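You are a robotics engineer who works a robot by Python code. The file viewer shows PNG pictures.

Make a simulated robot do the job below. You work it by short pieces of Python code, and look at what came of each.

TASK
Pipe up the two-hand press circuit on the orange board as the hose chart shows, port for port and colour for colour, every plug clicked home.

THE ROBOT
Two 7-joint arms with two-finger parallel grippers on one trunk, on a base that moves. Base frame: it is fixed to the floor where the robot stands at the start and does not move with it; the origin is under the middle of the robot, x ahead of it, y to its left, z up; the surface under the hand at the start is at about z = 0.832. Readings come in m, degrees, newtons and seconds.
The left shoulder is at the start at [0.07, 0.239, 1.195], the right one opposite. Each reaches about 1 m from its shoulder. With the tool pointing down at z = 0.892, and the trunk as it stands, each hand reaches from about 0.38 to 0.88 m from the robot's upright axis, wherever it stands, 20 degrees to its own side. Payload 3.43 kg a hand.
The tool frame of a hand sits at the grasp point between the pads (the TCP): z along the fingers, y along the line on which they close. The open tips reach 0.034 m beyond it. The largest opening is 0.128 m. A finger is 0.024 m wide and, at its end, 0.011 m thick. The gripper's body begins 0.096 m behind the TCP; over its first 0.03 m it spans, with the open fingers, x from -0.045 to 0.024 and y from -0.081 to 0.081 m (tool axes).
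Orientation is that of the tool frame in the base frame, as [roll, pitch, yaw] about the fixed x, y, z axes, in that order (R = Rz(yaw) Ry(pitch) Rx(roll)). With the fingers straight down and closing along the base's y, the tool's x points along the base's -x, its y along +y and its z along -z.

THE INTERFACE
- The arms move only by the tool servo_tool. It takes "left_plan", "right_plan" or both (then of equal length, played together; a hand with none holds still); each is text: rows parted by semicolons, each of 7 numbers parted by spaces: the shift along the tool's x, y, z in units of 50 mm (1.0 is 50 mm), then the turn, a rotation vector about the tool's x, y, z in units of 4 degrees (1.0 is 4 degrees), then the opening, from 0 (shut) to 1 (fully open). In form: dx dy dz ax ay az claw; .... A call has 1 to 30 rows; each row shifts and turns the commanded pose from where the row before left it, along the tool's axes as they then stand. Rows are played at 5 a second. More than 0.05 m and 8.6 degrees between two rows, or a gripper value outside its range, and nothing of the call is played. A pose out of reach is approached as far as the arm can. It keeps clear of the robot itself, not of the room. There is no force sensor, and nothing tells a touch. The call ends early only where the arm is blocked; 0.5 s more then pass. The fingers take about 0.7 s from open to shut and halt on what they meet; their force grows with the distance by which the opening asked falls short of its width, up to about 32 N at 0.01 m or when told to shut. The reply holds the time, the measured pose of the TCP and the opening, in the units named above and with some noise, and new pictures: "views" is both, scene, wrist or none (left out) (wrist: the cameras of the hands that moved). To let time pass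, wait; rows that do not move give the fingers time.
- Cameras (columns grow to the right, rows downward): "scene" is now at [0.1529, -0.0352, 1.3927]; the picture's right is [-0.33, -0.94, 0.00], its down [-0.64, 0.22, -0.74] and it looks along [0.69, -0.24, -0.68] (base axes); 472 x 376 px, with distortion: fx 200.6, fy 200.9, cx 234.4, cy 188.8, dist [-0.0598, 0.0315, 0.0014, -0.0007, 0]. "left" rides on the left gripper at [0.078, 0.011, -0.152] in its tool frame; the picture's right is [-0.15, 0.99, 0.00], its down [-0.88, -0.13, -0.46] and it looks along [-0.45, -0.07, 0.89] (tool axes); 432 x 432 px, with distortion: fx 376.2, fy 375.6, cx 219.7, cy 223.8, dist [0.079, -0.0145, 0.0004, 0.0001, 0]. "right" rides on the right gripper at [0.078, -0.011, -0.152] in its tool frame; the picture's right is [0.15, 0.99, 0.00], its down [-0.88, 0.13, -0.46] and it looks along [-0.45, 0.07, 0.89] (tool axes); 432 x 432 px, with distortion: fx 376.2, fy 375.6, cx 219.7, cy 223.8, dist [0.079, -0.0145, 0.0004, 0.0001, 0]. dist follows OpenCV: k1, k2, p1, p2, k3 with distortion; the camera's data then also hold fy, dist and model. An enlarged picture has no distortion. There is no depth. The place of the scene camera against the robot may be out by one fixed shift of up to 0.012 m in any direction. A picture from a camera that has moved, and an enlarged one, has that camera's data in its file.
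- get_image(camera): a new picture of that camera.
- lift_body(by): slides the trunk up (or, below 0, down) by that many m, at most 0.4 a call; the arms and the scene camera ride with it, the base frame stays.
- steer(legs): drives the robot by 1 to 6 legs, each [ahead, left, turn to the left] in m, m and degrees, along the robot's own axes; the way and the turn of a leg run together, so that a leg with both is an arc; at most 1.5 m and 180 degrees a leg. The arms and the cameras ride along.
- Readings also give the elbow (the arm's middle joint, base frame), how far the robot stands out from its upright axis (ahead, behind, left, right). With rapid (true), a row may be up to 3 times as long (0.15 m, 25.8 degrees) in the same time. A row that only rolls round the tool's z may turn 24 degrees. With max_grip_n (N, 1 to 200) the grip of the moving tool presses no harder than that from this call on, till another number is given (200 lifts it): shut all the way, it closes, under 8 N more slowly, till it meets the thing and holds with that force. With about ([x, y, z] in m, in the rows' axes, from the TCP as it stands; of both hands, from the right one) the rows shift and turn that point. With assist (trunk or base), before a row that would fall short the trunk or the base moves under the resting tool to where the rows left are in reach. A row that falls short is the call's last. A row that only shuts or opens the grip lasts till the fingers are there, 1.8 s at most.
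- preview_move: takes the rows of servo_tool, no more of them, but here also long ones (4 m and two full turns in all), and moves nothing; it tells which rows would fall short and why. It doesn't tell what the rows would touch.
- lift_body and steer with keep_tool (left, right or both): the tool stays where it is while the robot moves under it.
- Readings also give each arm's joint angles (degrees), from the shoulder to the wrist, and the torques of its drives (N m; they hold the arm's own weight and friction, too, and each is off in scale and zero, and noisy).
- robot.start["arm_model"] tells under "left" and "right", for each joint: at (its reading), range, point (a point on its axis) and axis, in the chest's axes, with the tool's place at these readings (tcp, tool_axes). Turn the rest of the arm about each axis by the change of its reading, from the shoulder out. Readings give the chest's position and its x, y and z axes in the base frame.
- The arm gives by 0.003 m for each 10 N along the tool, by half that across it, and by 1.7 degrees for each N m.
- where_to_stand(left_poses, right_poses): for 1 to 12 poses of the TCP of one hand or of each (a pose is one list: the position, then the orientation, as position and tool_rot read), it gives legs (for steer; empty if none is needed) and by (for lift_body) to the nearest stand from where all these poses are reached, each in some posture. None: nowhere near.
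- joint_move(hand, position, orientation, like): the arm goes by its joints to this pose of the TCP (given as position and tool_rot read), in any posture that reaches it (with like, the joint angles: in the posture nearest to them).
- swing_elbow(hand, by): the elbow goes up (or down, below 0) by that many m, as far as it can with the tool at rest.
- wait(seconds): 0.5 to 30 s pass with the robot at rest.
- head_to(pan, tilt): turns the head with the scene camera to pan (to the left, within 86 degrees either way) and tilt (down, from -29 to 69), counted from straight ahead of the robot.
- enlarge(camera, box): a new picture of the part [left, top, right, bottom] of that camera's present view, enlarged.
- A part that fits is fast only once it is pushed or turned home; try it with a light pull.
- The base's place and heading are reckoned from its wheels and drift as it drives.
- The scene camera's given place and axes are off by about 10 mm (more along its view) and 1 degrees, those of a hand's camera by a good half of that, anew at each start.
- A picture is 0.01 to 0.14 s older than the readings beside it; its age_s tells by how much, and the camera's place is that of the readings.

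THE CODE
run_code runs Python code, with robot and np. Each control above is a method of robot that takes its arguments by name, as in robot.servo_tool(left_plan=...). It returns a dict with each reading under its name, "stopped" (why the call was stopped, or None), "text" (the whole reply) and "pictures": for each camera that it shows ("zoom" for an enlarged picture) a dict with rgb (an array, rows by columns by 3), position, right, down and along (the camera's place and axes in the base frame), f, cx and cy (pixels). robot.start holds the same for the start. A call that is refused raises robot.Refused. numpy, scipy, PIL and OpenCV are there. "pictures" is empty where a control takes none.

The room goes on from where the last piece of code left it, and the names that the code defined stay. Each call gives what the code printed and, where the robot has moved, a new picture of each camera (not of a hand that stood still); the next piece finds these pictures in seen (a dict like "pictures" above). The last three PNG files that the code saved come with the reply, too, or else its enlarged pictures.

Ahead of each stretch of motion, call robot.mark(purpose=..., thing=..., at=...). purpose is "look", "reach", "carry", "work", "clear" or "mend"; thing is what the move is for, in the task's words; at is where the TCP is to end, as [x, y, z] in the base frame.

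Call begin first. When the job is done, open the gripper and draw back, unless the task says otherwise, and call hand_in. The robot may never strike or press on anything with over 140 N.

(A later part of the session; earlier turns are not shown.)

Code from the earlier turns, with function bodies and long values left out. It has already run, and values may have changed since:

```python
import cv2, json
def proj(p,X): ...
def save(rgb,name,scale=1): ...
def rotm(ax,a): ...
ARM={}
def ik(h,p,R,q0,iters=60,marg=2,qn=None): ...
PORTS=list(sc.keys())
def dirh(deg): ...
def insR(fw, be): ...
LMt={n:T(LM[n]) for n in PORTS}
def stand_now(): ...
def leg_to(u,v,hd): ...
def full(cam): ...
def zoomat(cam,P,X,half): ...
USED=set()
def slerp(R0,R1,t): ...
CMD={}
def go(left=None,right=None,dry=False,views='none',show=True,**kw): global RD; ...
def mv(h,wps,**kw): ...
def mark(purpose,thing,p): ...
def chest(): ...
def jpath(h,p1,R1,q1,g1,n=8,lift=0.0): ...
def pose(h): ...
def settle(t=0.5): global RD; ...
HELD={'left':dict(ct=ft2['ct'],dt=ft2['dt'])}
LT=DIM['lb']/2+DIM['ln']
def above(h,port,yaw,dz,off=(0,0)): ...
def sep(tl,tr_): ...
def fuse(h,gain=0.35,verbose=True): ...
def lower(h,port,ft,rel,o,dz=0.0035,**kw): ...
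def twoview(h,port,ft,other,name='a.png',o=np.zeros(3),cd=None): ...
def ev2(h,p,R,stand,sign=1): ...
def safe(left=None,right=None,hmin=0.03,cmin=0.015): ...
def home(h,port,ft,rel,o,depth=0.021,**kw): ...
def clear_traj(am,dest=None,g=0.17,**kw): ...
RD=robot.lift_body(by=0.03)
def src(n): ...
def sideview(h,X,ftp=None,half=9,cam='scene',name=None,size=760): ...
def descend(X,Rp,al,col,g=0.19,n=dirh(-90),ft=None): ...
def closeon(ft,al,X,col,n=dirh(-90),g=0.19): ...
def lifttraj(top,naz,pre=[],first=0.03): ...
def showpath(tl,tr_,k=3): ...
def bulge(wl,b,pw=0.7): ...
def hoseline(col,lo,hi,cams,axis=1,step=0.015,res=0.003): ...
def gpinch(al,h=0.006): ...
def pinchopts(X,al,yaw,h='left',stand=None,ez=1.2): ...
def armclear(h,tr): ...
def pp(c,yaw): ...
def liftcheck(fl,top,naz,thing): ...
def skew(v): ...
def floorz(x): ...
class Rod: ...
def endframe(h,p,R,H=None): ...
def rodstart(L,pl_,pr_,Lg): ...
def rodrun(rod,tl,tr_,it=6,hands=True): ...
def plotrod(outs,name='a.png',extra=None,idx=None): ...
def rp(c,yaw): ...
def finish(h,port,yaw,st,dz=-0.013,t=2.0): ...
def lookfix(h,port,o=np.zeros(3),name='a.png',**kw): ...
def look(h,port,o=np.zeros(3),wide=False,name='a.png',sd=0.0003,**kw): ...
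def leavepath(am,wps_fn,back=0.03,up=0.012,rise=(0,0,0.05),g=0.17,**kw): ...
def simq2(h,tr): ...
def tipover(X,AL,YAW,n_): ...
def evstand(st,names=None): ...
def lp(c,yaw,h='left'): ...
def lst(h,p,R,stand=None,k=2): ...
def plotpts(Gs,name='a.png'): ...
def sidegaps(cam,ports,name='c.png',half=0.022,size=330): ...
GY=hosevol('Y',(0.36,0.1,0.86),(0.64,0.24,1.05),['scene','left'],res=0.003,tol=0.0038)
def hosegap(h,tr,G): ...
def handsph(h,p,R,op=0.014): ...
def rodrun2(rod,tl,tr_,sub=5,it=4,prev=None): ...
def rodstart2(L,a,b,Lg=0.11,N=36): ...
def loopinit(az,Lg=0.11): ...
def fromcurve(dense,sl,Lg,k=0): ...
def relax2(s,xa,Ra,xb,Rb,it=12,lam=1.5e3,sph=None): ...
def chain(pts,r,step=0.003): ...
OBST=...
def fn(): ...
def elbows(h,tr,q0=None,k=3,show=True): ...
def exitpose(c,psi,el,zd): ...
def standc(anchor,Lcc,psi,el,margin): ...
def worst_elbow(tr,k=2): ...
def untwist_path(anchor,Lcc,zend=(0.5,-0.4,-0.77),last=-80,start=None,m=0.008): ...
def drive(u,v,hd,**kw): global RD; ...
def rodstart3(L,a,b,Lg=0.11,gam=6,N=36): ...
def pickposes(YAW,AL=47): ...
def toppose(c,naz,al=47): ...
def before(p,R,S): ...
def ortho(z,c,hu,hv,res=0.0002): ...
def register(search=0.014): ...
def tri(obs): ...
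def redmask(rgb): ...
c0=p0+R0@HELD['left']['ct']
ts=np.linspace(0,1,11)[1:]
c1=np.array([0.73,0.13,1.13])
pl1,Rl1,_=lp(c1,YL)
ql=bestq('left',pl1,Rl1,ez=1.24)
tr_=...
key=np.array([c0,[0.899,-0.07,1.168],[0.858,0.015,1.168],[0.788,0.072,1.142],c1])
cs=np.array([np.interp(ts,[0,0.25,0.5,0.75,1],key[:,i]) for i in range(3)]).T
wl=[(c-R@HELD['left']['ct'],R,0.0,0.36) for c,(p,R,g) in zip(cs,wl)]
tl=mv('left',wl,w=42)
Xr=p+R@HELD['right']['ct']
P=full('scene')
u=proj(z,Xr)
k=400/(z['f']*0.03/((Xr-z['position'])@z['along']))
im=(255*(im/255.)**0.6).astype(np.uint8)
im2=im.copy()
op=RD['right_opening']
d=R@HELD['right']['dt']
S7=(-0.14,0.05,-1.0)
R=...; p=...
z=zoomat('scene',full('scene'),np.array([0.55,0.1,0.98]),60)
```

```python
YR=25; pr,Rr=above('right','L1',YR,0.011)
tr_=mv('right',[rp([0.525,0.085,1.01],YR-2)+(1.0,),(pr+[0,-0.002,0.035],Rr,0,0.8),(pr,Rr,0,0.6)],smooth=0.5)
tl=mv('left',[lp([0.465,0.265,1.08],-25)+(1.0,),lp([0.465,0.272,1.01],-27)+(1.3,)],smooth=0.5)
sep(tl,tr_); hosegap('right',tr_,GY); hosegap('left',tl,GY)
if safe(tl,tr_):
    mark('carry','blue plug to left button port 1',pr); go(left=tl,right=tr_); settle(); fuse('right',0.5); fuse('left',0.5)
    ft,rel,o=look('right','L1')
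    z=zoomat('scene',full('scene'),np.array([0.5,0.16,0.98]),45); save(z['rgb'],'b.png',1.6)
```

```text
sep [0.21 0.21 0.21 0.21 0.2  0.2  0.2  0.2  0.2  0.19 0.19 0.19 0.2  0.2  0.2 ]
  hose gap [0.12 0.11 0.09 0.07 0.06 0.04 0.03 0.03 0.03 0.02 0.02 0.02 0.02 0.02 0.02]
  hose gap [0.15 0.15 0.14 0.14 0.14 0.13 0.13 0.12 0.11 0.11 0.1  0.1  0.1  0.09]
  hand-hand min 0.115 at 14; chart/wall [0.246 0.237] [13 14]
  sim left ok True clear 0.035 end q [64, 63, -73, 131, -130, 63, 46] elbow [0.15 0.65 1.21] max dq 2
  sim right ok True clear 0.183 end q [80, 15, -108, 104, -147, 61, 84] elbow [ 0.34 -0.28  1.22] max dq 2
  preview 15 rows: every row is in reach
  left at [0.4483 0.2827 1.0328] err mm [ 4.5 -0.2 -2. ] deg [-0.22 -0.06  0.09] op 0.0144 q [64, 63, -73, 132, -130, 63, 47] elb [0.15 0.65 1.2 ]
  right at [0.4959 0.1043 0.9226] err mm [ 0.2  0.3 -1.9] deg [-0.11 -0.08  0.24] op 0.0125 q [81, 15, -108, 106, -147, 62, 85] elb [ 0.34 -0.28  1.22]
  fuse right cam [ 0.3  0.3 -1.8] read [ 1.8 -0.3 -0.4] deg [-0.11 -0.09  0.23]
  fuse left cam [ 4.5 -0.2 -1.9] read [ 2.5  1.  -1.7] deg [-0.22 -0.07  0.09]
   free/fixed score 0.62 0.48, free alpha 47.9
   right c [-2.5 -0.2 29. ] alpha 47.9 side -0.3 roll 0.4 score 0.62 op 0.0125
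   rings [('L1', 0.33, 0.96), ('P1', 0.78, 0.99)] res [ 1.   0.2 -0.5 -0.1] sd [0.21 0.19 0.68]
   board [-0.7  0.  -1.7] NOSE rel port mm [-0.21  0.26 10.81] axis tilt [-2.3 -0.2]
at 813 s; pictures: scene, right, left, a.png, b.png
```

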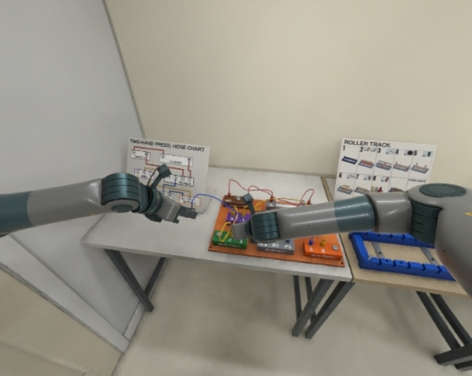

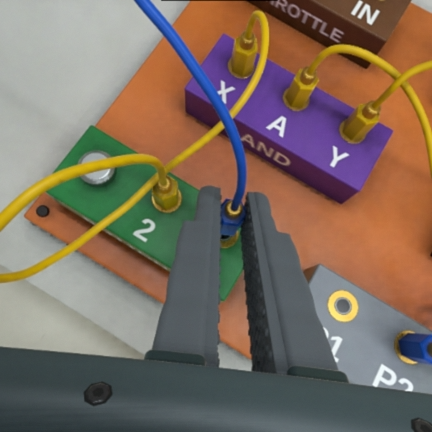

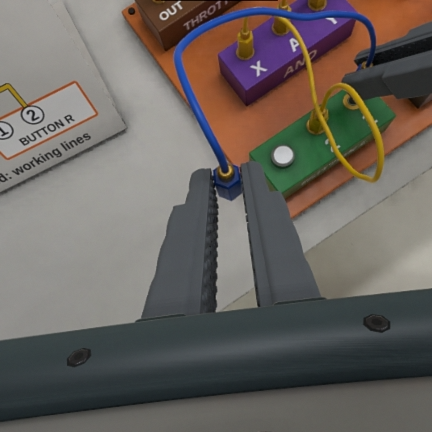

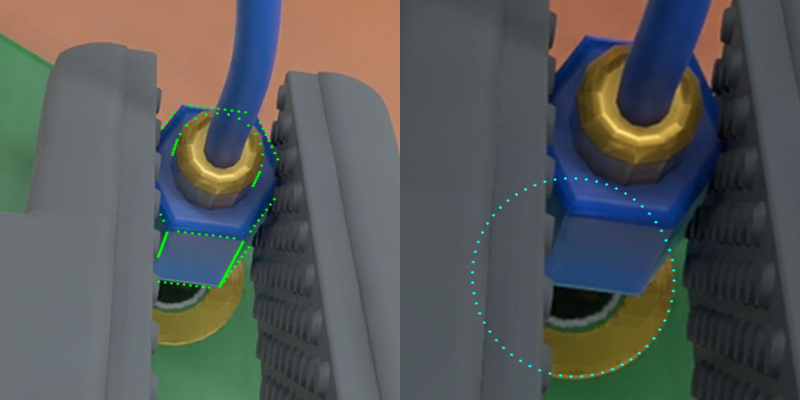

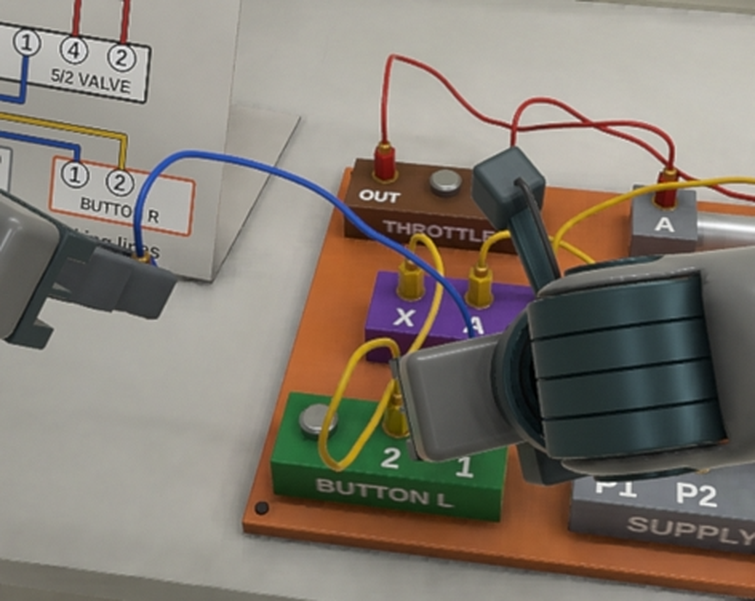

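```python
try: r2,f2=twoview('right','L1',ft,'left',name='b.png',o=o)
except Exception as e: print('twoview',repr(e))
sidegaps('left',['L1','L2','X','A','Y'],name='c.png')
ft,rel,o=lower('right','L1',ft,rel,o,dz=0.004)
```

```text
twoview TypeError("unsupported operand type(s) for *: 'NoneType' and 'int'")
   right c [-2.5 -0.2 29. ] alpha 47.9 side -0.2 roll 1.2 score 0.63 op 0.0125
   rings [('L1', 0.24, 0.93), ('P1', 0.83, 0.99)] res [ 1.  -0.1 -0.4  0. ] sd [0.22 0.19 0.65]
   board [-0.3  0.5 -1.1] NOSE rel port mm [-0.5  -1.61  6.01] axis tilt [-0.2 -0.1]
at 814 s; pictures: scene, right, c.png, a.png
```

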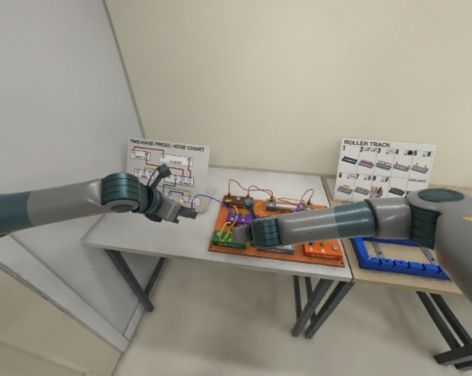

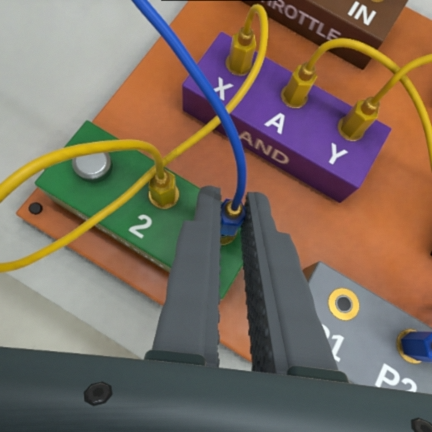

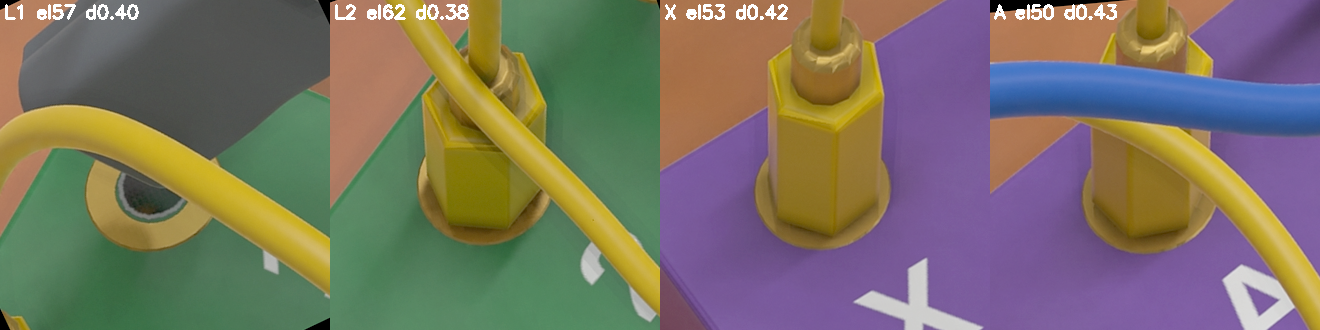

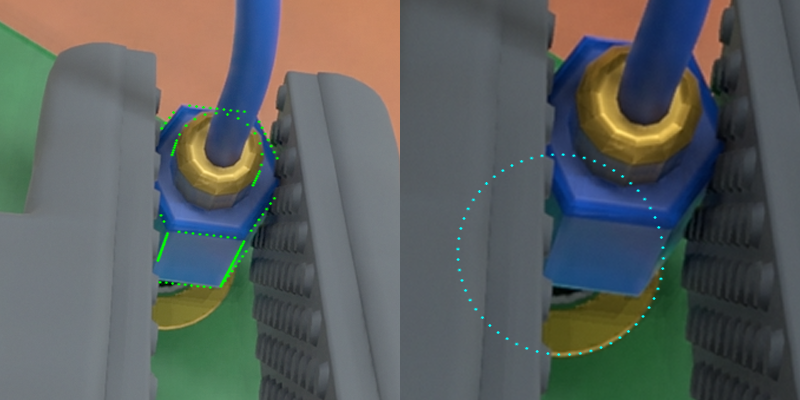

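```python
am,o,ok=home('right','L1',ft,rel*[0.9,0.85,1],o)
```

```text
right c [-2.4 -0.1 29.1] alpha 47.9 side 0.2 roll 59.7 score 0.71 op 0.0125
   rings [('L1', 0.22, 0.94), ('P1', 1.0, 0.99)] res [ 0.9  0.  -0.3 -0. ] sd [0.21 0.2  0.6 ]
   board [-0.1  0.4 -1.3] NOSE rel port mm [ -0.16   0.13 -12.1 ] axis tilt [ 0.3 -0.3]
   depth if on the port axis -12.6 mm (view 18 deg)
   right c [-2.4 -0.1 29.1] alpha 47.8 side 0.2 roll 59.8 score 0.70 op 0.0125
   rings [('L1', 0.22, 0.89), ('P1', 1.0, 0.99)] res [ 0.7  0.1 -0.3 -0. ] sd [0.21 0.21 0.62]
   board [-0.3  0.  -2. ] NOSE rel port mm [ -0.19   0.04 -12.19] axis tilt [ 0.1 -0.5]
   depth if on the port axis -12.7 mm (view 18 deg)
   rose mm [-0.2 -0.1]
PRESSED
at 819 s; pictures: scene, right, a.png
```

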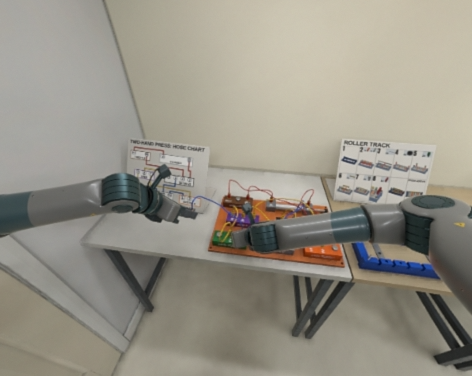

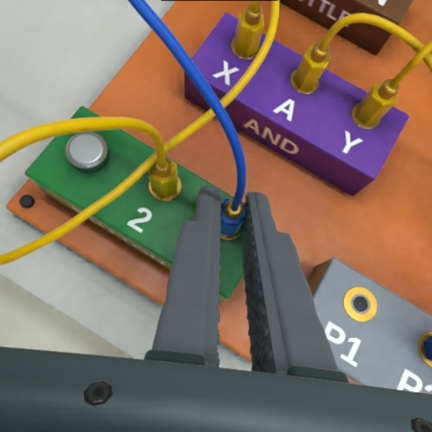

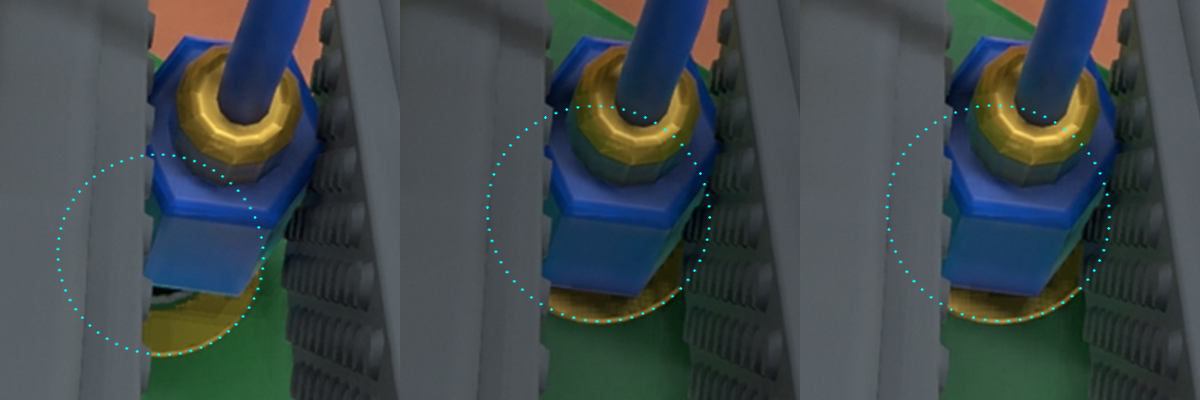

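```python
Rw=insR(dirh(52),38); pw=np.array([0.43,-0.17,1.04])
tr_=clear_traj(am,[(np.array([0.44,0.03,0.99]),insR(dirh(32),40),0.18),(pw,Rw,0.22)],back=0.035,g=0.16)
YL=-7; pl,Rl=above('left','P1',YL,0.03)
tl=[CMD['left']+(0.0,)]*7+mv('left',[lp([0.45,0.21,1.065],-23)+(0.8,),lp([0.44,0.11,1.06],-16)+(0.9,),lp([0.47,0.04,1.0],-10)+(0.9,),(pl,Rl,0,0.9)],smooth=0.5)
print(len(tl),len(tr_)); hosegap('left',tl,GY); hosegap('right',tr_,OBST[:,:3]); hosegap('left',tl,OBST[:,:3]); elbows('left',tl,k=5)
if safe(tl,tr_):
    mark('clear','blue plug in left button port 1',pw); go(left=tl,right=tr_); USED.add('L1'); settle(); fuse('right',0.5); fuse('left',0.5)
    z=zoomat('scene',full('scene'),np.array([0.5,0.06,0.96]),40); save(z['rgb'],'b.png',1.6)
    ft,rel,o=look('left','P1')
```

```text
27 18
  hose gap [0.09 0.09 0.09 0.09 0.09 0.09 0.09 0.09 0.09 0.08 0.09 0.09 0.09 0.08 0.08 0.09 0.09 0.09 0.09 0.09 0.09 0.09 0.09 0.08 0.08 0.07 0.07]
  hose gap [0.06 0.06 0.06 0.06 0.07 0.08 0.09 0.08 0.07 0.07 0.06 0.06 0.06 0.08 0.09 0.12 0.13 0.14]
  hose gap [0.29 0.29 0.29 0.29 0.29 0.29 0.29 0.29 0.28 0.27 0.26 0.25 0.24 0.22 0.2  0.18 0.16 0.14 0.12 0.1  0.08 0.07 0.06 0.04 0.04 0.03 0.03]
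  ok True elbow v max 0.650 [[0.15, 0.65, 1.21], [0.15, 0.65, 1.21], [0.19, 0.62, 1.21], [0.29, 0.51, 1.19], [0.32, 0.41, 1.15], [0.31, 0.39, 1.11]] end q [63, 19, -85, 110, -155, 90, 82]
  hand-hand min 0.103 at 26; chart/wall [0.244 0.229] [0 0]
  sim left ok True clear 0.035 end q [63, 19, -85, 110, -155, 90, 82] elbow [0.31 0.39 1.11] max dq 4
  sim right ok True clear 0.153 end q [113, 55, -133, 123, -105, 26, 20] elbow [ 0.17 -0.53  1.38] max dq 12
  preview 27 rows: every row is in reach
  left at [0.4866 0.0302 0.9413] err mm [-0.9 -0.2 -3.3] deg [ 0.07  0.13 -0.17] op 0.0144 q [63, 19, -85, 112, -155, 90, 82] elb [0.31 0.39 1.11]
  right at [ 0.4288 -0.1699  1.0381] err mm [-1.2  0.1 -1.9] deg [ 0.23  0.1  -0.2 ] op 0.0281 q [106, 59, -123, 124, -106, 32, 19] elb [ 0.16 -0.55  1.35]
  fuse right cam [-1.4  0.1 -2.1] read [ 1.  -0.  -2.8] deg [ 0.26  0.12 -0.23]
  fuse left cam [-1.  -0.2 -3.3] read [ 0.9 -0.1 -2.6] deg [ 0.09  0.14 -0.16]
   left c [ 2.4 -0.1 34.4] alpha 49.9 side -0.1 roll 31.0 score 0.64 op 0.0144
   rings [('P1', 0.63, 0.79)] res [ 0. -0.] sd [0.57 0.16 2.  ]
   board [-0.9  0.1 -0. ] NOSE rel port mm [-0.16 -0.39 26.59] axis tilt [-0.3 -0.2]
at 826 s; pictures: scene, right, left, b.png, a.png
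```

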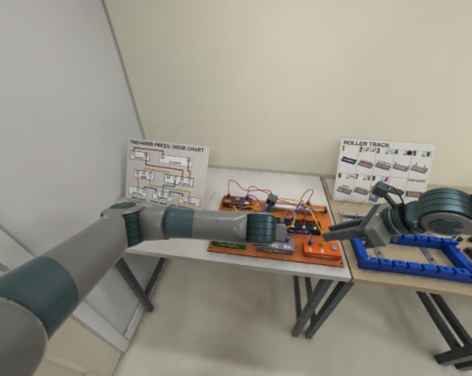

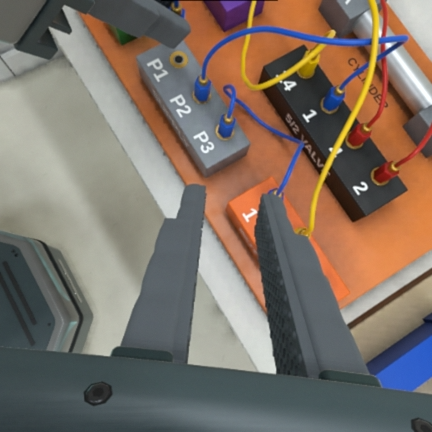

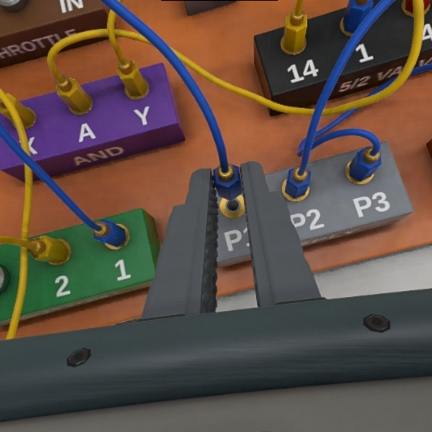

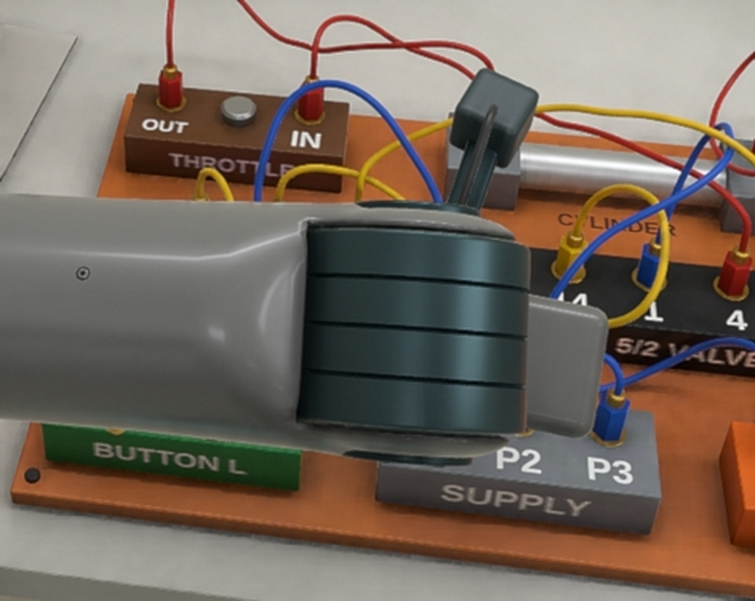

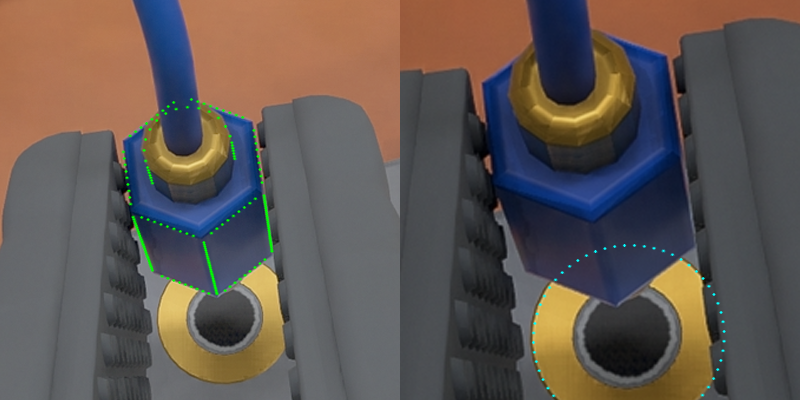

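```python
ft,rel,o=lower('left','P1',ft,rel,o,dz=0.004)
sidegaps('right',['P1','P2','P3','L1'],name='c.png')
```

```text
left c [ 2.3 -0.1 34.5] alpha 49.0 side -0.0 roll 30.3 score 0.62 op 0.0144
   rings [('P1', 0.42, 0.85)] res [0. 0.] sd [0.64 0.2  2.  ]
   board [ 0.1 -0.8  0. ] NOSE rel port mm [-0.29  1.18  5.67] axis tilt [-0.8  0.2]
at 828 s; pictures: scene, left, a.png, c.png
```

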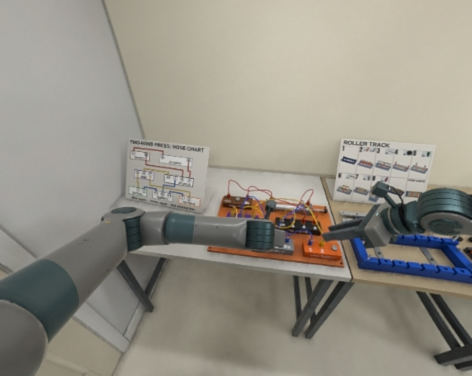

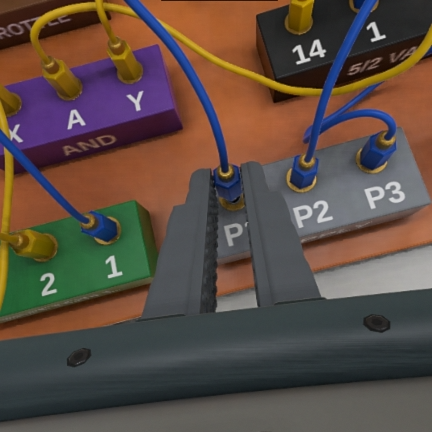

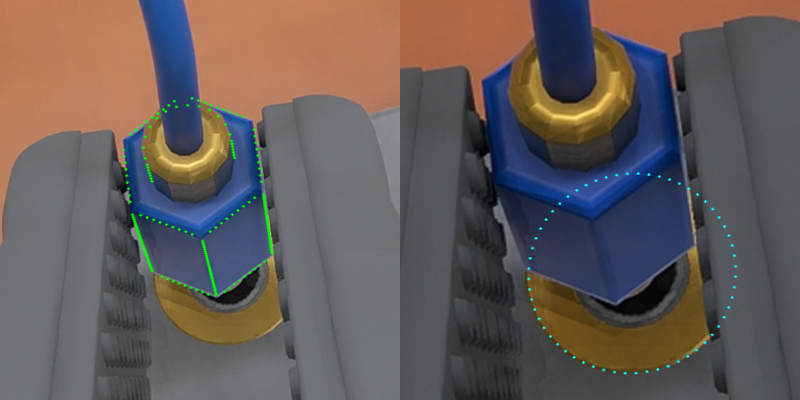

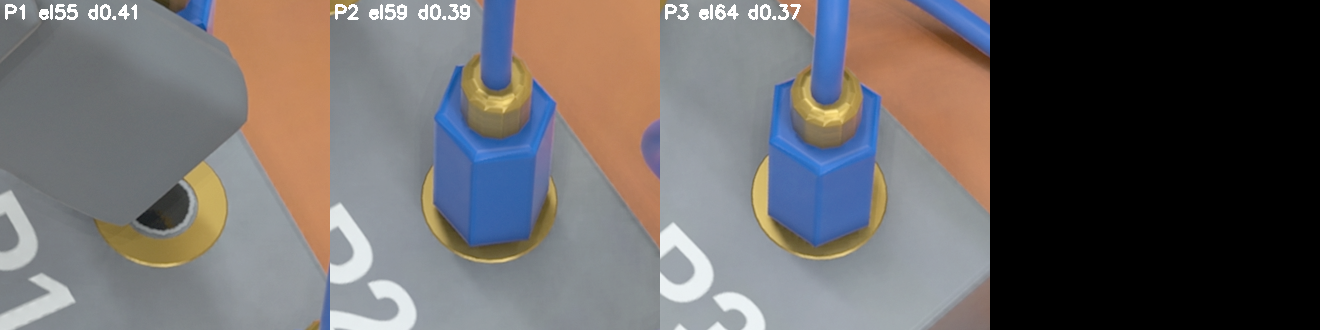

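```python
am,o,ok=home('left','P1',ft,np.array([-0.0001,0.00105,0.0052]),o)
```

```text
left c [ 2.3 -0.  34.6] alpha 49.0 side 0.2 roll 30.2 score 0.68 op 0.0144
   rings [('P1', 0.36, 0.65)] res [0. 0.] sd [0.72 0.22 2.  ]
   board [ 0.1 -0.   0. ] NOSE rel port mm [  0.84   0.16 -14.92] axis tilt [-0.1 -0.1]
   depth if on the port axis -12.6 mm (view 20 deg)
   left c [ 2.3 -0.  34.6] alpha 49.4 side 0.1 roll 30.2 score 0.67 op 0.0144
   rings [('P1', 0.35, 0.68)] res [ 0. -0.] sd [0.7  0.22 2.  ]
   board [-0.3 -1.2  0. ] NOSE rel port mm [  0.72   0.15 -14.5 ] axis tilt [-0.2 -0.1]
   depth if on the port axis -12.4 mm (view 19 deg)
   rose mm [0.2 0.4]
PRESSED
at 833 s; pictures: scene, left, a.png
```

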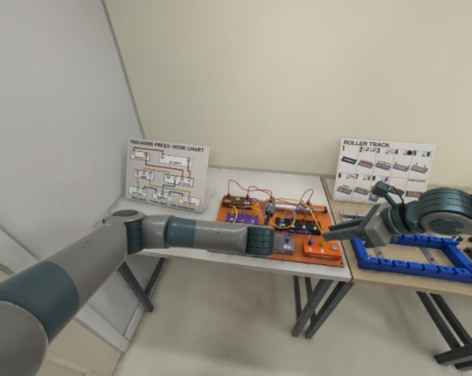

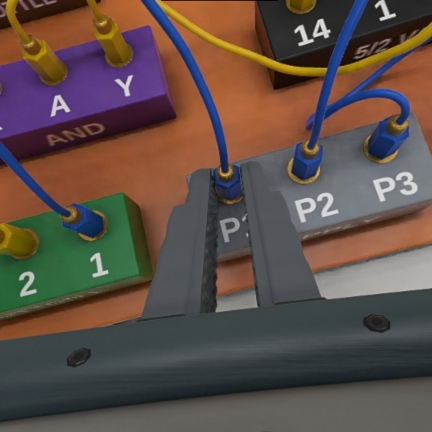

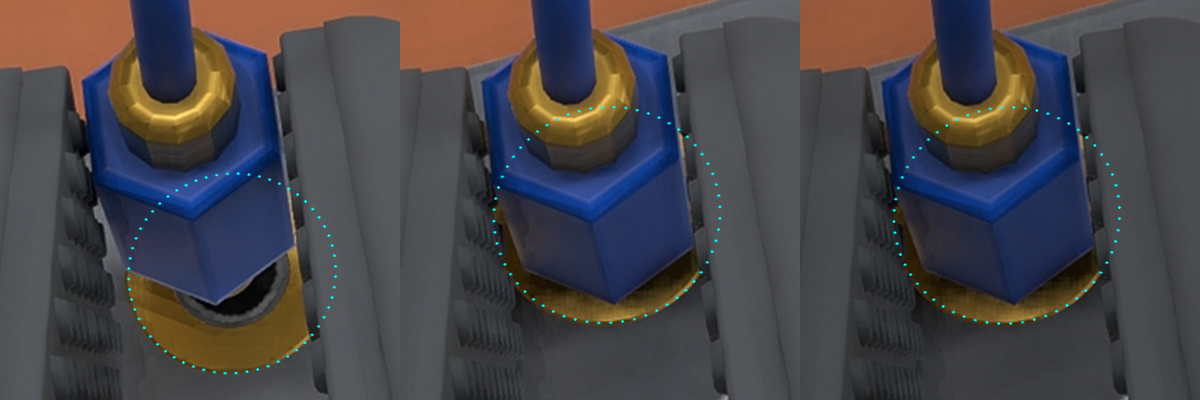

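```python
am.rose=(0.0001,0); amP1=am
def camat(h,p,R):
    P=full(h); p0,R0=pose(h); Q=dict(P); M=R@R0.T; Q['position']=p+M@(P['position']-p0)
    for k in ('right','down','along'): Q[k]=M@P[k]
    return Q
for (p,yaw,be) in [((0.37,0.10,0.92),-12,76),((0.37,0.12,0.92),-15,78),((0.37,0.10,0.94),-12,72)]:
    R=insR(dirh(yaw),be); p=np.array(p); Q=camat('left',p,R)
    print(p,yaw,be,Q['position'].round(3),{k:proj(Q,LMt[k]).round().astype(int).tolist() for k in ('OUT','IN','Y','L1','P1','P3','CA')},ev2('left',p,R,stand_now()))
    tl=clear_traj(amP1,[(np.array([0.41,0.055,0.94]),insR(dirh(-9),52),0.5),(p,R,1.0)],back=0.035,g=0.16); safe(left=tl); elbows('left',tl,k=4); hosegap('left',tl,GY)
save(ft['close'],'a.png')
```

```text
[0.37 0.1  0.92] -12 76 [0.233 0.122 1.035] {'OUT': [85, 96], 'IN': [155, 79], 'Y': [199, 107], 'L1': [182, 166], 'P1': [276, 141], 'P3': [372, 114], 'CA': [236, 59]} (np.float64(16.348673778867067), array([ 41.4756,  32.1991, -99.0559, 127.6513, 140.2375,  88.3711,  90.0312]))
  hand-hand min 0.104 at 0; chart/wall [0.302 0.521] [0 0]
  sim left ok False clear 0.167 end q [88, -7, -146, 128, -164, 114, 153] elbow [0.36 0.21 1.26] max dq 35
  preview 13 rows: left hand would fall short: row 10, 11, 12, 13 (row 10: joint 3, 5 at its end (1 is at the shoulder); short by 0.012 m and 5.0 degrees; another posture of the arm reaches the last pose; with assist the robot looks for a place from which the rows are in reach)
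  NOT MOVED
  ok False elbow v max 0.399 [[0.3, 0.38, 1.09], [0.3, 0.39, 1.09], [0.36, 0.27, 1.32], [0.36, 0.21, 1.26]] end q [88, -7, -146, 128, -164, 114, 153]
  hose gap [0.04 0.04 0.04 0.04 0.05 0.06 0.07 0.07 0.07 0.06 0.06 0.06 0.06]
[0.37 0.12 0.92] -15 78 [0.231 0.15  1.03 ] {'OUT': [90, 106], 'IN': [158, 89], 'Y': [206, 113], 'L1': [198, 168], 'P1': [288, 141], 'P3': [379, 114], 'CA': [237, 69]} (np.float64(15.83559650805671), array([ 35.741 ,  37.4567, -92.9944, 128.1644, 135.9747,  78.6694,  88.3621]))
  hand-hand min 0.104 at 0; chart/wall [0.302 0.521] [0 0]
  sim left ok False clear 0.167 end q [89, -6, -146, 130, -164, 114, 153] elbow [0.36 0.22 1.26] max dq 34
  preview 13 rows: left hand would fall short: row 10, 11, 12, 13 (row 10: joint 3, 5 at its end (1 is at the shoulder); short by 0.022 m and 7.0 degrees; another posture of the arm reaches the last pose; with assist the robot looks for a place from which the rows are in reach)
  NOT MOVED
  ok False elbow v max 0.400 [[0.3, 0.38, 1.09], [0.3, 0.39, 1.09], [0.36, 0.25, 1.33], [0.36, 0.22, 1.26]] end q [89, -6, -146, 130, -164, 114, 153]
  hose gap [0.04 0.04 0.04 0.04 0.05 0.06 0.07 0.07 0.06 0.05 0.05 0.05 0.05]
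[0.37 0.1  0.94] -12 72 [0.241 0.12  1.064] {'OUT': [85, 92], 'IN': [154, 75], 'Y': [199, 107], 'L1': [185, 173], 'P1': [276, 147], 'P3': [369, 120], 'CA': [235, 53]} (np.float64(11.962635873042814), array([ 40.4542,  32.3881, -93.1647, 132.0374, 147.121 ,  89.2821,  83.6444]))
  hand-hand min 0.104 at 0; chart/wall [0.302 0.521] [0 0]
  sim left ok False clear 0.167 end q [91, -6, -146, 132, -164, 113, 153] elbow [0.36 0.22 1.28] max dq 31
  preview 13 rows: left hand would fall short: row 10, 11, 12, 13 (row 10: joint 3, 5 at its end (1 is at the shoulder); short by 0.005 m and 2.0 degrees; another posture of the arm reaches the last pose; with assist the robot looks for a place from which the rows are in reach)
  NOT MOVED
  ok False elbow v max 0.397 [[0.3, 0.38, 1.09], [0.3, 0.39, 1.09], [0.36, 0.32, 1.28], [0.36, 0.22, 1.28]] end q [91, -6, -146, 132, -164, 113, 153]
  hose gap [0.04 0.04 0.04 0.04 0.05 0.06 0.07 0.07 0.07 0.06 0.06 0.05 0.05]
at 833 s; pictures: scene, a.png
```

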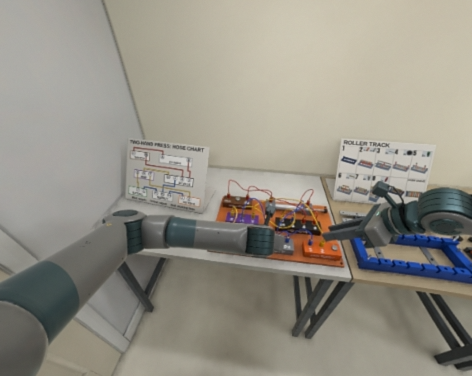

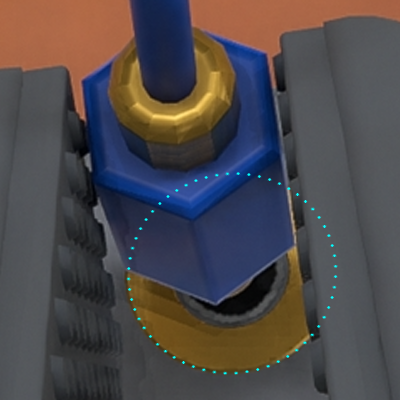

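```python
rng_=np.random.default_rng(0); C,c=chest(); q0=np.array(RD['left_joint angles']); p0,R0=CMD['left']; RNG=ARM['left']['rng']; out=[]
Pl=full('left'); pl0,Rl0=pose('left')
def camq(p,R):
    Q=dict(Pl); M=R@Rl0.T; Q['position']=p+M@(Pl['position']-pl0)
    for k in ('right','down','along'): Q[k]=M@Pl[k]
    return Q
for i in range(2500):
    p=np.array([rng_.uniform(0.35,0.385),rng_.uniform(0.03,0.2),rng_.uniform(0.88,0.97)]); yaw=rng_.uniform(-25,15); be=rng_.uniform(48,72); ro=rng_.uniform(-50,50)
    R=insR(dirh(yaw),be)@rotm([0,0,1],np.radians(ro)); Q=camq(p,R); uv=proj(Q,np.array([LMt[k] for k in ('OUT','IN','Y','P3','L1','P1')]))
    if (uv[:,0]<20).any() or (uv[:,0]>412).any() or (uv[:,1]<22).any() or (uv[:,1]>260).any(): continue
    q=q0.copy(); okk=True
    for t in (0.33,0.66,1):
        q,ok_=ik('left',(p0+(p-p0)*t-c)@C,C.T@slerp(R0,R,t),q,marg=0.5); okk&=ok_
    m=np.minimum(q-RNG[:,0],RNG[:,1]-q)
    if not okk or m.min()<5 or q[3]>134: continue
    v=LMt['OUT']-Q['position']; el=np.degrees(np.arcsin(-v[2]/np.linalg.norm(v)))
    out.append((el+0.04*abs(q-q0).sum(),el,p.round(3),round(yaw),round(be),round(ro),q.round().astype(int).tolist(),Q['position'].round(2)))
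out.sort(key=lambda x:x[0]); print(len(out),q0.round())
for x in out[:8]: print(x)
save(ft['close'],'a.png')
```

```text
0 [  60.   19.  -87.  109. -160.   87.   83.]
at 833 s; pictures: a.png
```

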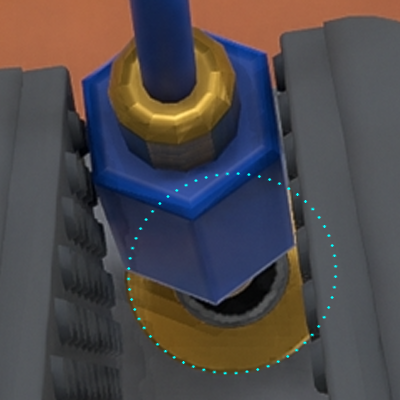

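```python
q0=np.array(RD['right_joint angles']); p0,R0=CMD['right']; RNG=ARM['right']['rng']; out=[]
Pl=full('right'); pl0,Rl0=pose('right')
for i in range(3000):
    p=np.array([rng_.uniform(0.34,0.385),rng_.uniform(-0.25,-0.08),rng_.uniform(0.89,1.0)]); yaw=rng_.uniform(25,65); be=rng_.uniform(55,82); ro=rng_.uniform(-30,30)
    R=insR(dirh(yaw),be)@rotm([0,0,1],np.radians(ro)); Q=camq(p,R); uv=proj(Q,np.array([LMt[k] for k in ('OUT','IN','Y','P3','L1','P1')]))
    if (uv[:,0]<20).any() or (uv[:,0]>412).any() or (uv[:,1]<22).any() or (uv[:,1]>300).any(): continue
    q=q0.copy(); okk=True
    for t in (0.33,0.66,1):
        q,ok_=ik('right',(p0+(p-p0)*t-c)@C,C.T@slerp(R0,R,t),q,marg=0.5); okk&=ok_
    m=np.minimum(q-RNG[:,0],RNG[:,1]-q)
    if not okk or m.min()<5 or q[3]>134: continue
    v=LMt['OUT']-Q['position']; el=np.degrees(np.arcsin(-v[2]/np.linalg.norm(v)))
    out.append((round(el+0.05*abs(q-q0).sum(),1),round(el,1),p.round(3),round(yaw),round(be),round(ro),q.round().astype(int).tolist(),Q['position'].round(2)))
out.sort(key=lambda x:x[0]); print(len(out),q0.round())
for x in out[:10]: print(x)
save(ft['close'],'a.png')
```

```text
266 [ 106.   59. -123.  124. -106.   32.   19.]
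(np.float64(20.1), np.float64(12.2), array([ 0.38 , -0.203,  0.892]), 60, 77, 9, [73, 62, -130, 103, -124, -36, 12], array([ 0.31, -0.31,  1.01]))
(np.float64(20.3), np.float64(12.5), array([ 0.377, -0.145,  0.898]), 65, 81, 9, [67, 58, -123, 103, -127, -36, 13], array([ 0.32, -0.27,  1.  ]))
(np.float64(20.4), np.float64(13.2), array([ 0.373, -0.218,  0.915]), 55, 79, 22, [73, 66, -129, 108, -118, -36, 19], array([ 0.31, -0.34,  1.03]))
(np.float64(20.8), np.float64(13.2), array([ 0.354, -0.231,  0.916]), 56, 78, 15, [72, 69, -128, 110, -123, -35, 15], array([ 0.28, -0.34,  1.03]))
(np.float64(20.9), np.float64(12.2), array([ 0.368, -0.232,  0.906]), 59, 79, 1, [75, 65, -133, 104, -126, -40, 6], array([ 0.29, -0.34,  1.02]))
(np.float64(21.2), np.float64(11.1), array([ 0.351, -0.23 ,  0.892]), 57, 78, -2, [54, 70, -108, 106, -137, -32, 9], array([ 0.26, -0.33,  1.  ]))
(np.float64(21.2), np.float64(13.2), array([ 0.36 , -0.187,  0.893]), 65, 70, -8, [77, 62, -132, 108, -131, -27, 0], array([ 0.29, -0.28,  1.02]))
(np.float64(21.4), np.float64(12.8), array([ 0.368, -0.217,  0.916]), 57, 81, 7, [64, 68, -118, 106, -128, -35, 12], array([ 0.29, -0.33,  1.02]))
(np.float64(21.5), np.float64(14.4), array([ 0.385, -0.208,  0.928]), 57, 80, 22, [81, 62, -138, 107, -115, -40, 20], array([ 0.33, -0.33,  1.04]))
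(np.float64(21.5), np.float64(12.9), array([ 0.36 , -0.158,  0.893]), 65, 75, -1, [62, 63, -114, 107, -137, -25, 10], array([ 0.29, -0.27,  1.01]))
at 833 s; pictures: a.png
```

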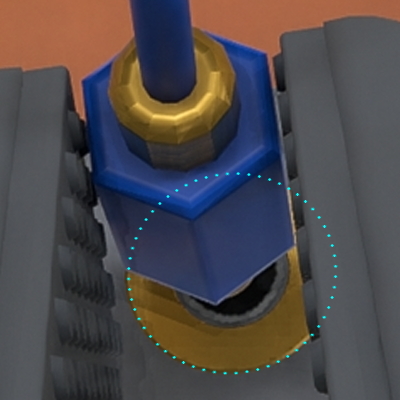

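```python
out=[]
for i in range(5000):
    p=np.array([rng_.uniform(0.33,0.385),rng_.uniform(-0.22,-0.03),rng_.uniform(0.89,1.0)]); yaw=rng_.uniform(15,60); be=rng_.uniform(52,75); ro=rng_.uniform(-30,40)
    R=insR(dirh(yaw),be)@rotm([0,0,1],np.radians(ro)); Q=camq(p,R); uv=proj(Q,np.array([LMt[k] for k in ('OUT','IN','Y','L1','P1')]))
    if (uv[:,0]<18).any() or (uv[:,0]>414).any() or (uv[:,1]<18).any() or (uv[:,1]>300).any(): continue
    q=q0.copy(); okk=True
    for t in (0.33,0.66,1):
        q,ok_=ik('right',(p0+(p-p0)*t-c)@C,C.T@slerp(R0,R,t),q,marg=0.5); okk&=ok_ and q[5]>12
    m=np.minimum(q-RNG[:,0],RNG[:,1]-q)
    if not okk or m.min()<5 or q[3]>134: continue
    v=LMt['OUT']-Q['position']; el=np.degrees(np.arcsin(-v[2]/np.linalg.norm(v)))
    out.append((round(el+0.05*abs(q-q0).sum(),1),round(el,1),p.round(3),round(yaw),round(be),round(ro),q.round().astype(int).tolist(),Q['position'].round(2)))
out.sort(key=lambda x:x[0]); print(len(out),q0.round())
for x in out[:10]: print(x)
save(ft['close'],'a.png')
```

```text
3 [ 106.   59. -123.  124. -106.   32.   19.]
(np.float64(31.5), np.float64(25.8), array([ 0.385, -0.088,  0.995]), 58, 58, -26, [80, 59, -111, 129, -157, 19, 24], array([ 0.29, -0.14,  1.13]))
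(np.float64(32.2), np.float64(25.7), array([ 0.381, -0.095,  0.998]), 58, 60, -21, [76, 62, -107, 129, -158, 17, 28], array([ 0.29, -0.15,  1.14]))
(np.float64(33.7), np.float64(24.6), array([ 0.374, -0.095,  0.977]), 58, 64, 10, [62, 63, -95, 127, -158, 15, 53], array([ 0.32, -0.18,  1.12]))
at 833 s; pictures: a.png
```

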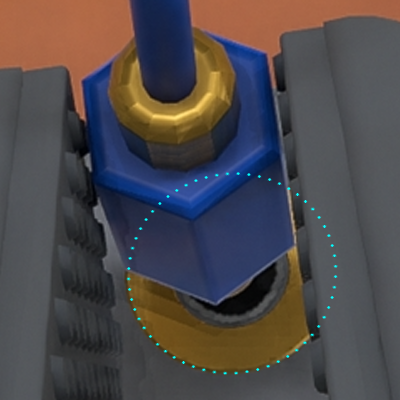

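```python
pL=np.array([0.43,0.22,1.08]); RL=insR(dirh(-20),42)
tl=clear_traj(amP1,[(np.array([0.435,0.05,1.0]),insR(dirh(-9),42),0.3),(np.array([0.425,0.12,1.07]),insR(dirh(-14),42),0.7),(pL,RL,1.0)],back=0.035,g=0.16)
pR=np.array([0.355,-0.21,0.925]); RRr=insR(dirh(57),77)@rotm([0,0,1],np.radians(10))
tr_=mv('right',[(np.array([0.385,-0.2,0.99]),slerp(CMD['right'][1],RRr,0.5),0.6,1.4),(pR,RRr,1.0,1.4)],smooth=0.6)
print(len(tl),len(tr_)); oks=safe(tl,tr_); hosegap('left',tl,GY); elbows('left',tl,k=4); elbows('right',tr_,k=4)
Q=camq(pR,RRr); print({k:proj(Q,LMt[k]).round().astype(int).tolist() for k in PORTS})
save(ft['close'],'a.png')
```

```text
17 17
  hand-hand min 0.104 at 0; chart/wall [0.289 0.522] [16  0]
  sim left ok True clear 0.083 end q [70, 52, -74, 138, -135, 80, 65] elbow [0.22 0.6  1.21] max dq 6
  sim right ok True clear 0.159 end q [74, 68, -128, 112, -120, -31, 8] elbow [ 0.09 -0.58  1.23] max dq 5
  preview 17 rows: every row is in reach
  hose gap [0.04 0.04 0.04 0.04 0.05 0.06 0.07 0.07 0.07 0.07 0.07 0.07 0.07 0.07 0.07 0.08 0.08]
  ok True elbow v max 0.602 [[0.3, 0.38, 1.09], [0.3, 0.39, 1.09], [0.31, 0.41, 1.12], [0.29, 0.5, 1.18], [0.22, 0.6, 1.21]] end q [70, 52, -74, 138, -135, 80, 65]
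  ok True elbow v max -0.547 [[0.16, -0.55, 1.35], [0.12, -0.57, 1.31], [0.08, -0.59, 1.28], [0.08, -0.59, 1.25], [0.09, -0.58, 1.23]] end q [74, 68, -128, 112, -120, -31, 8]
{'OUT': [280, 45], 'IN': [318, 57], 'X': [237, 65], 'A': [255, 72], 'Y': [275, 81], 'L2': [176, 83], 'L1': [192, 92], 'P1': [228, 113], 'P2': [251, 126], 'P3': [278, 141], 'V14': [344, 109], 'V1': [377, 121], 'V4': [416, 136], 'V2': [462, 154], 'R1': [343, 178], 'R2': [386, 202], 'CA': [378, 75], 'CB': [518, 115]}
at 833 s; pictures: scene, a.png
```

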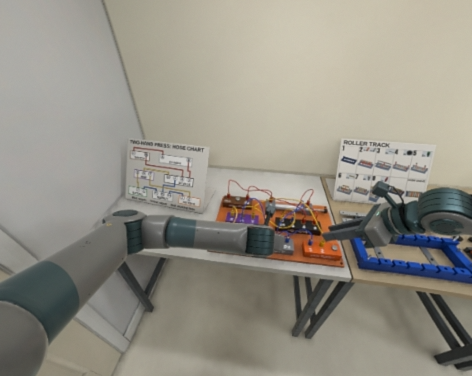

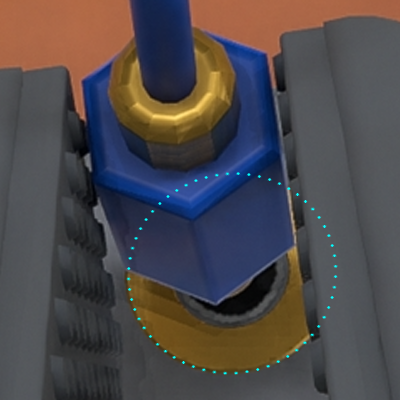

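```python
if oks:
    mark('clear','blue plug in supply port P1',pL); go(left=tl,right=tr_); USED.add('P1'); settle(1.0)
    sidegaps('right',['OUT','IN','CA','X','A','Y','L2','L1'],name='a.png')
    sidegaps('right',['P1','P2','P3','V14','V1','V4','R1','R2'],name='b.png')
    Ps=full('scene'); z=zoomat('scene',Ps,np.array([[0.45,0.25,0.85],[0.45,-0.28,0.85],[0.80,0.25,0.98],[0.80,-0.28,0.85]]),4); save(z['rgb'],'s.png',2.5)
```

```text
left at [0.4318 0.2217 1.0812] err mm [1.8 1.7 1.2] deg [ 0.24  0.02 -0.21] op 0.1279 q [72, 53, -76, 139, -135, 80, 66] elb [0.22 0.6  1.21]
  right at [ 0.3553 -0.2101  0.9258] err mm [ 0.3 -0.1  0.8] deg [-0.06  0.38 -0.06] op 0.1264 q [73, 70, -126, 114, -122, -29, 8] elb [ 0.08 -0.59  1.23]
at 838 s; pictures: scene, right, left, a.png, b.png, s.png
```

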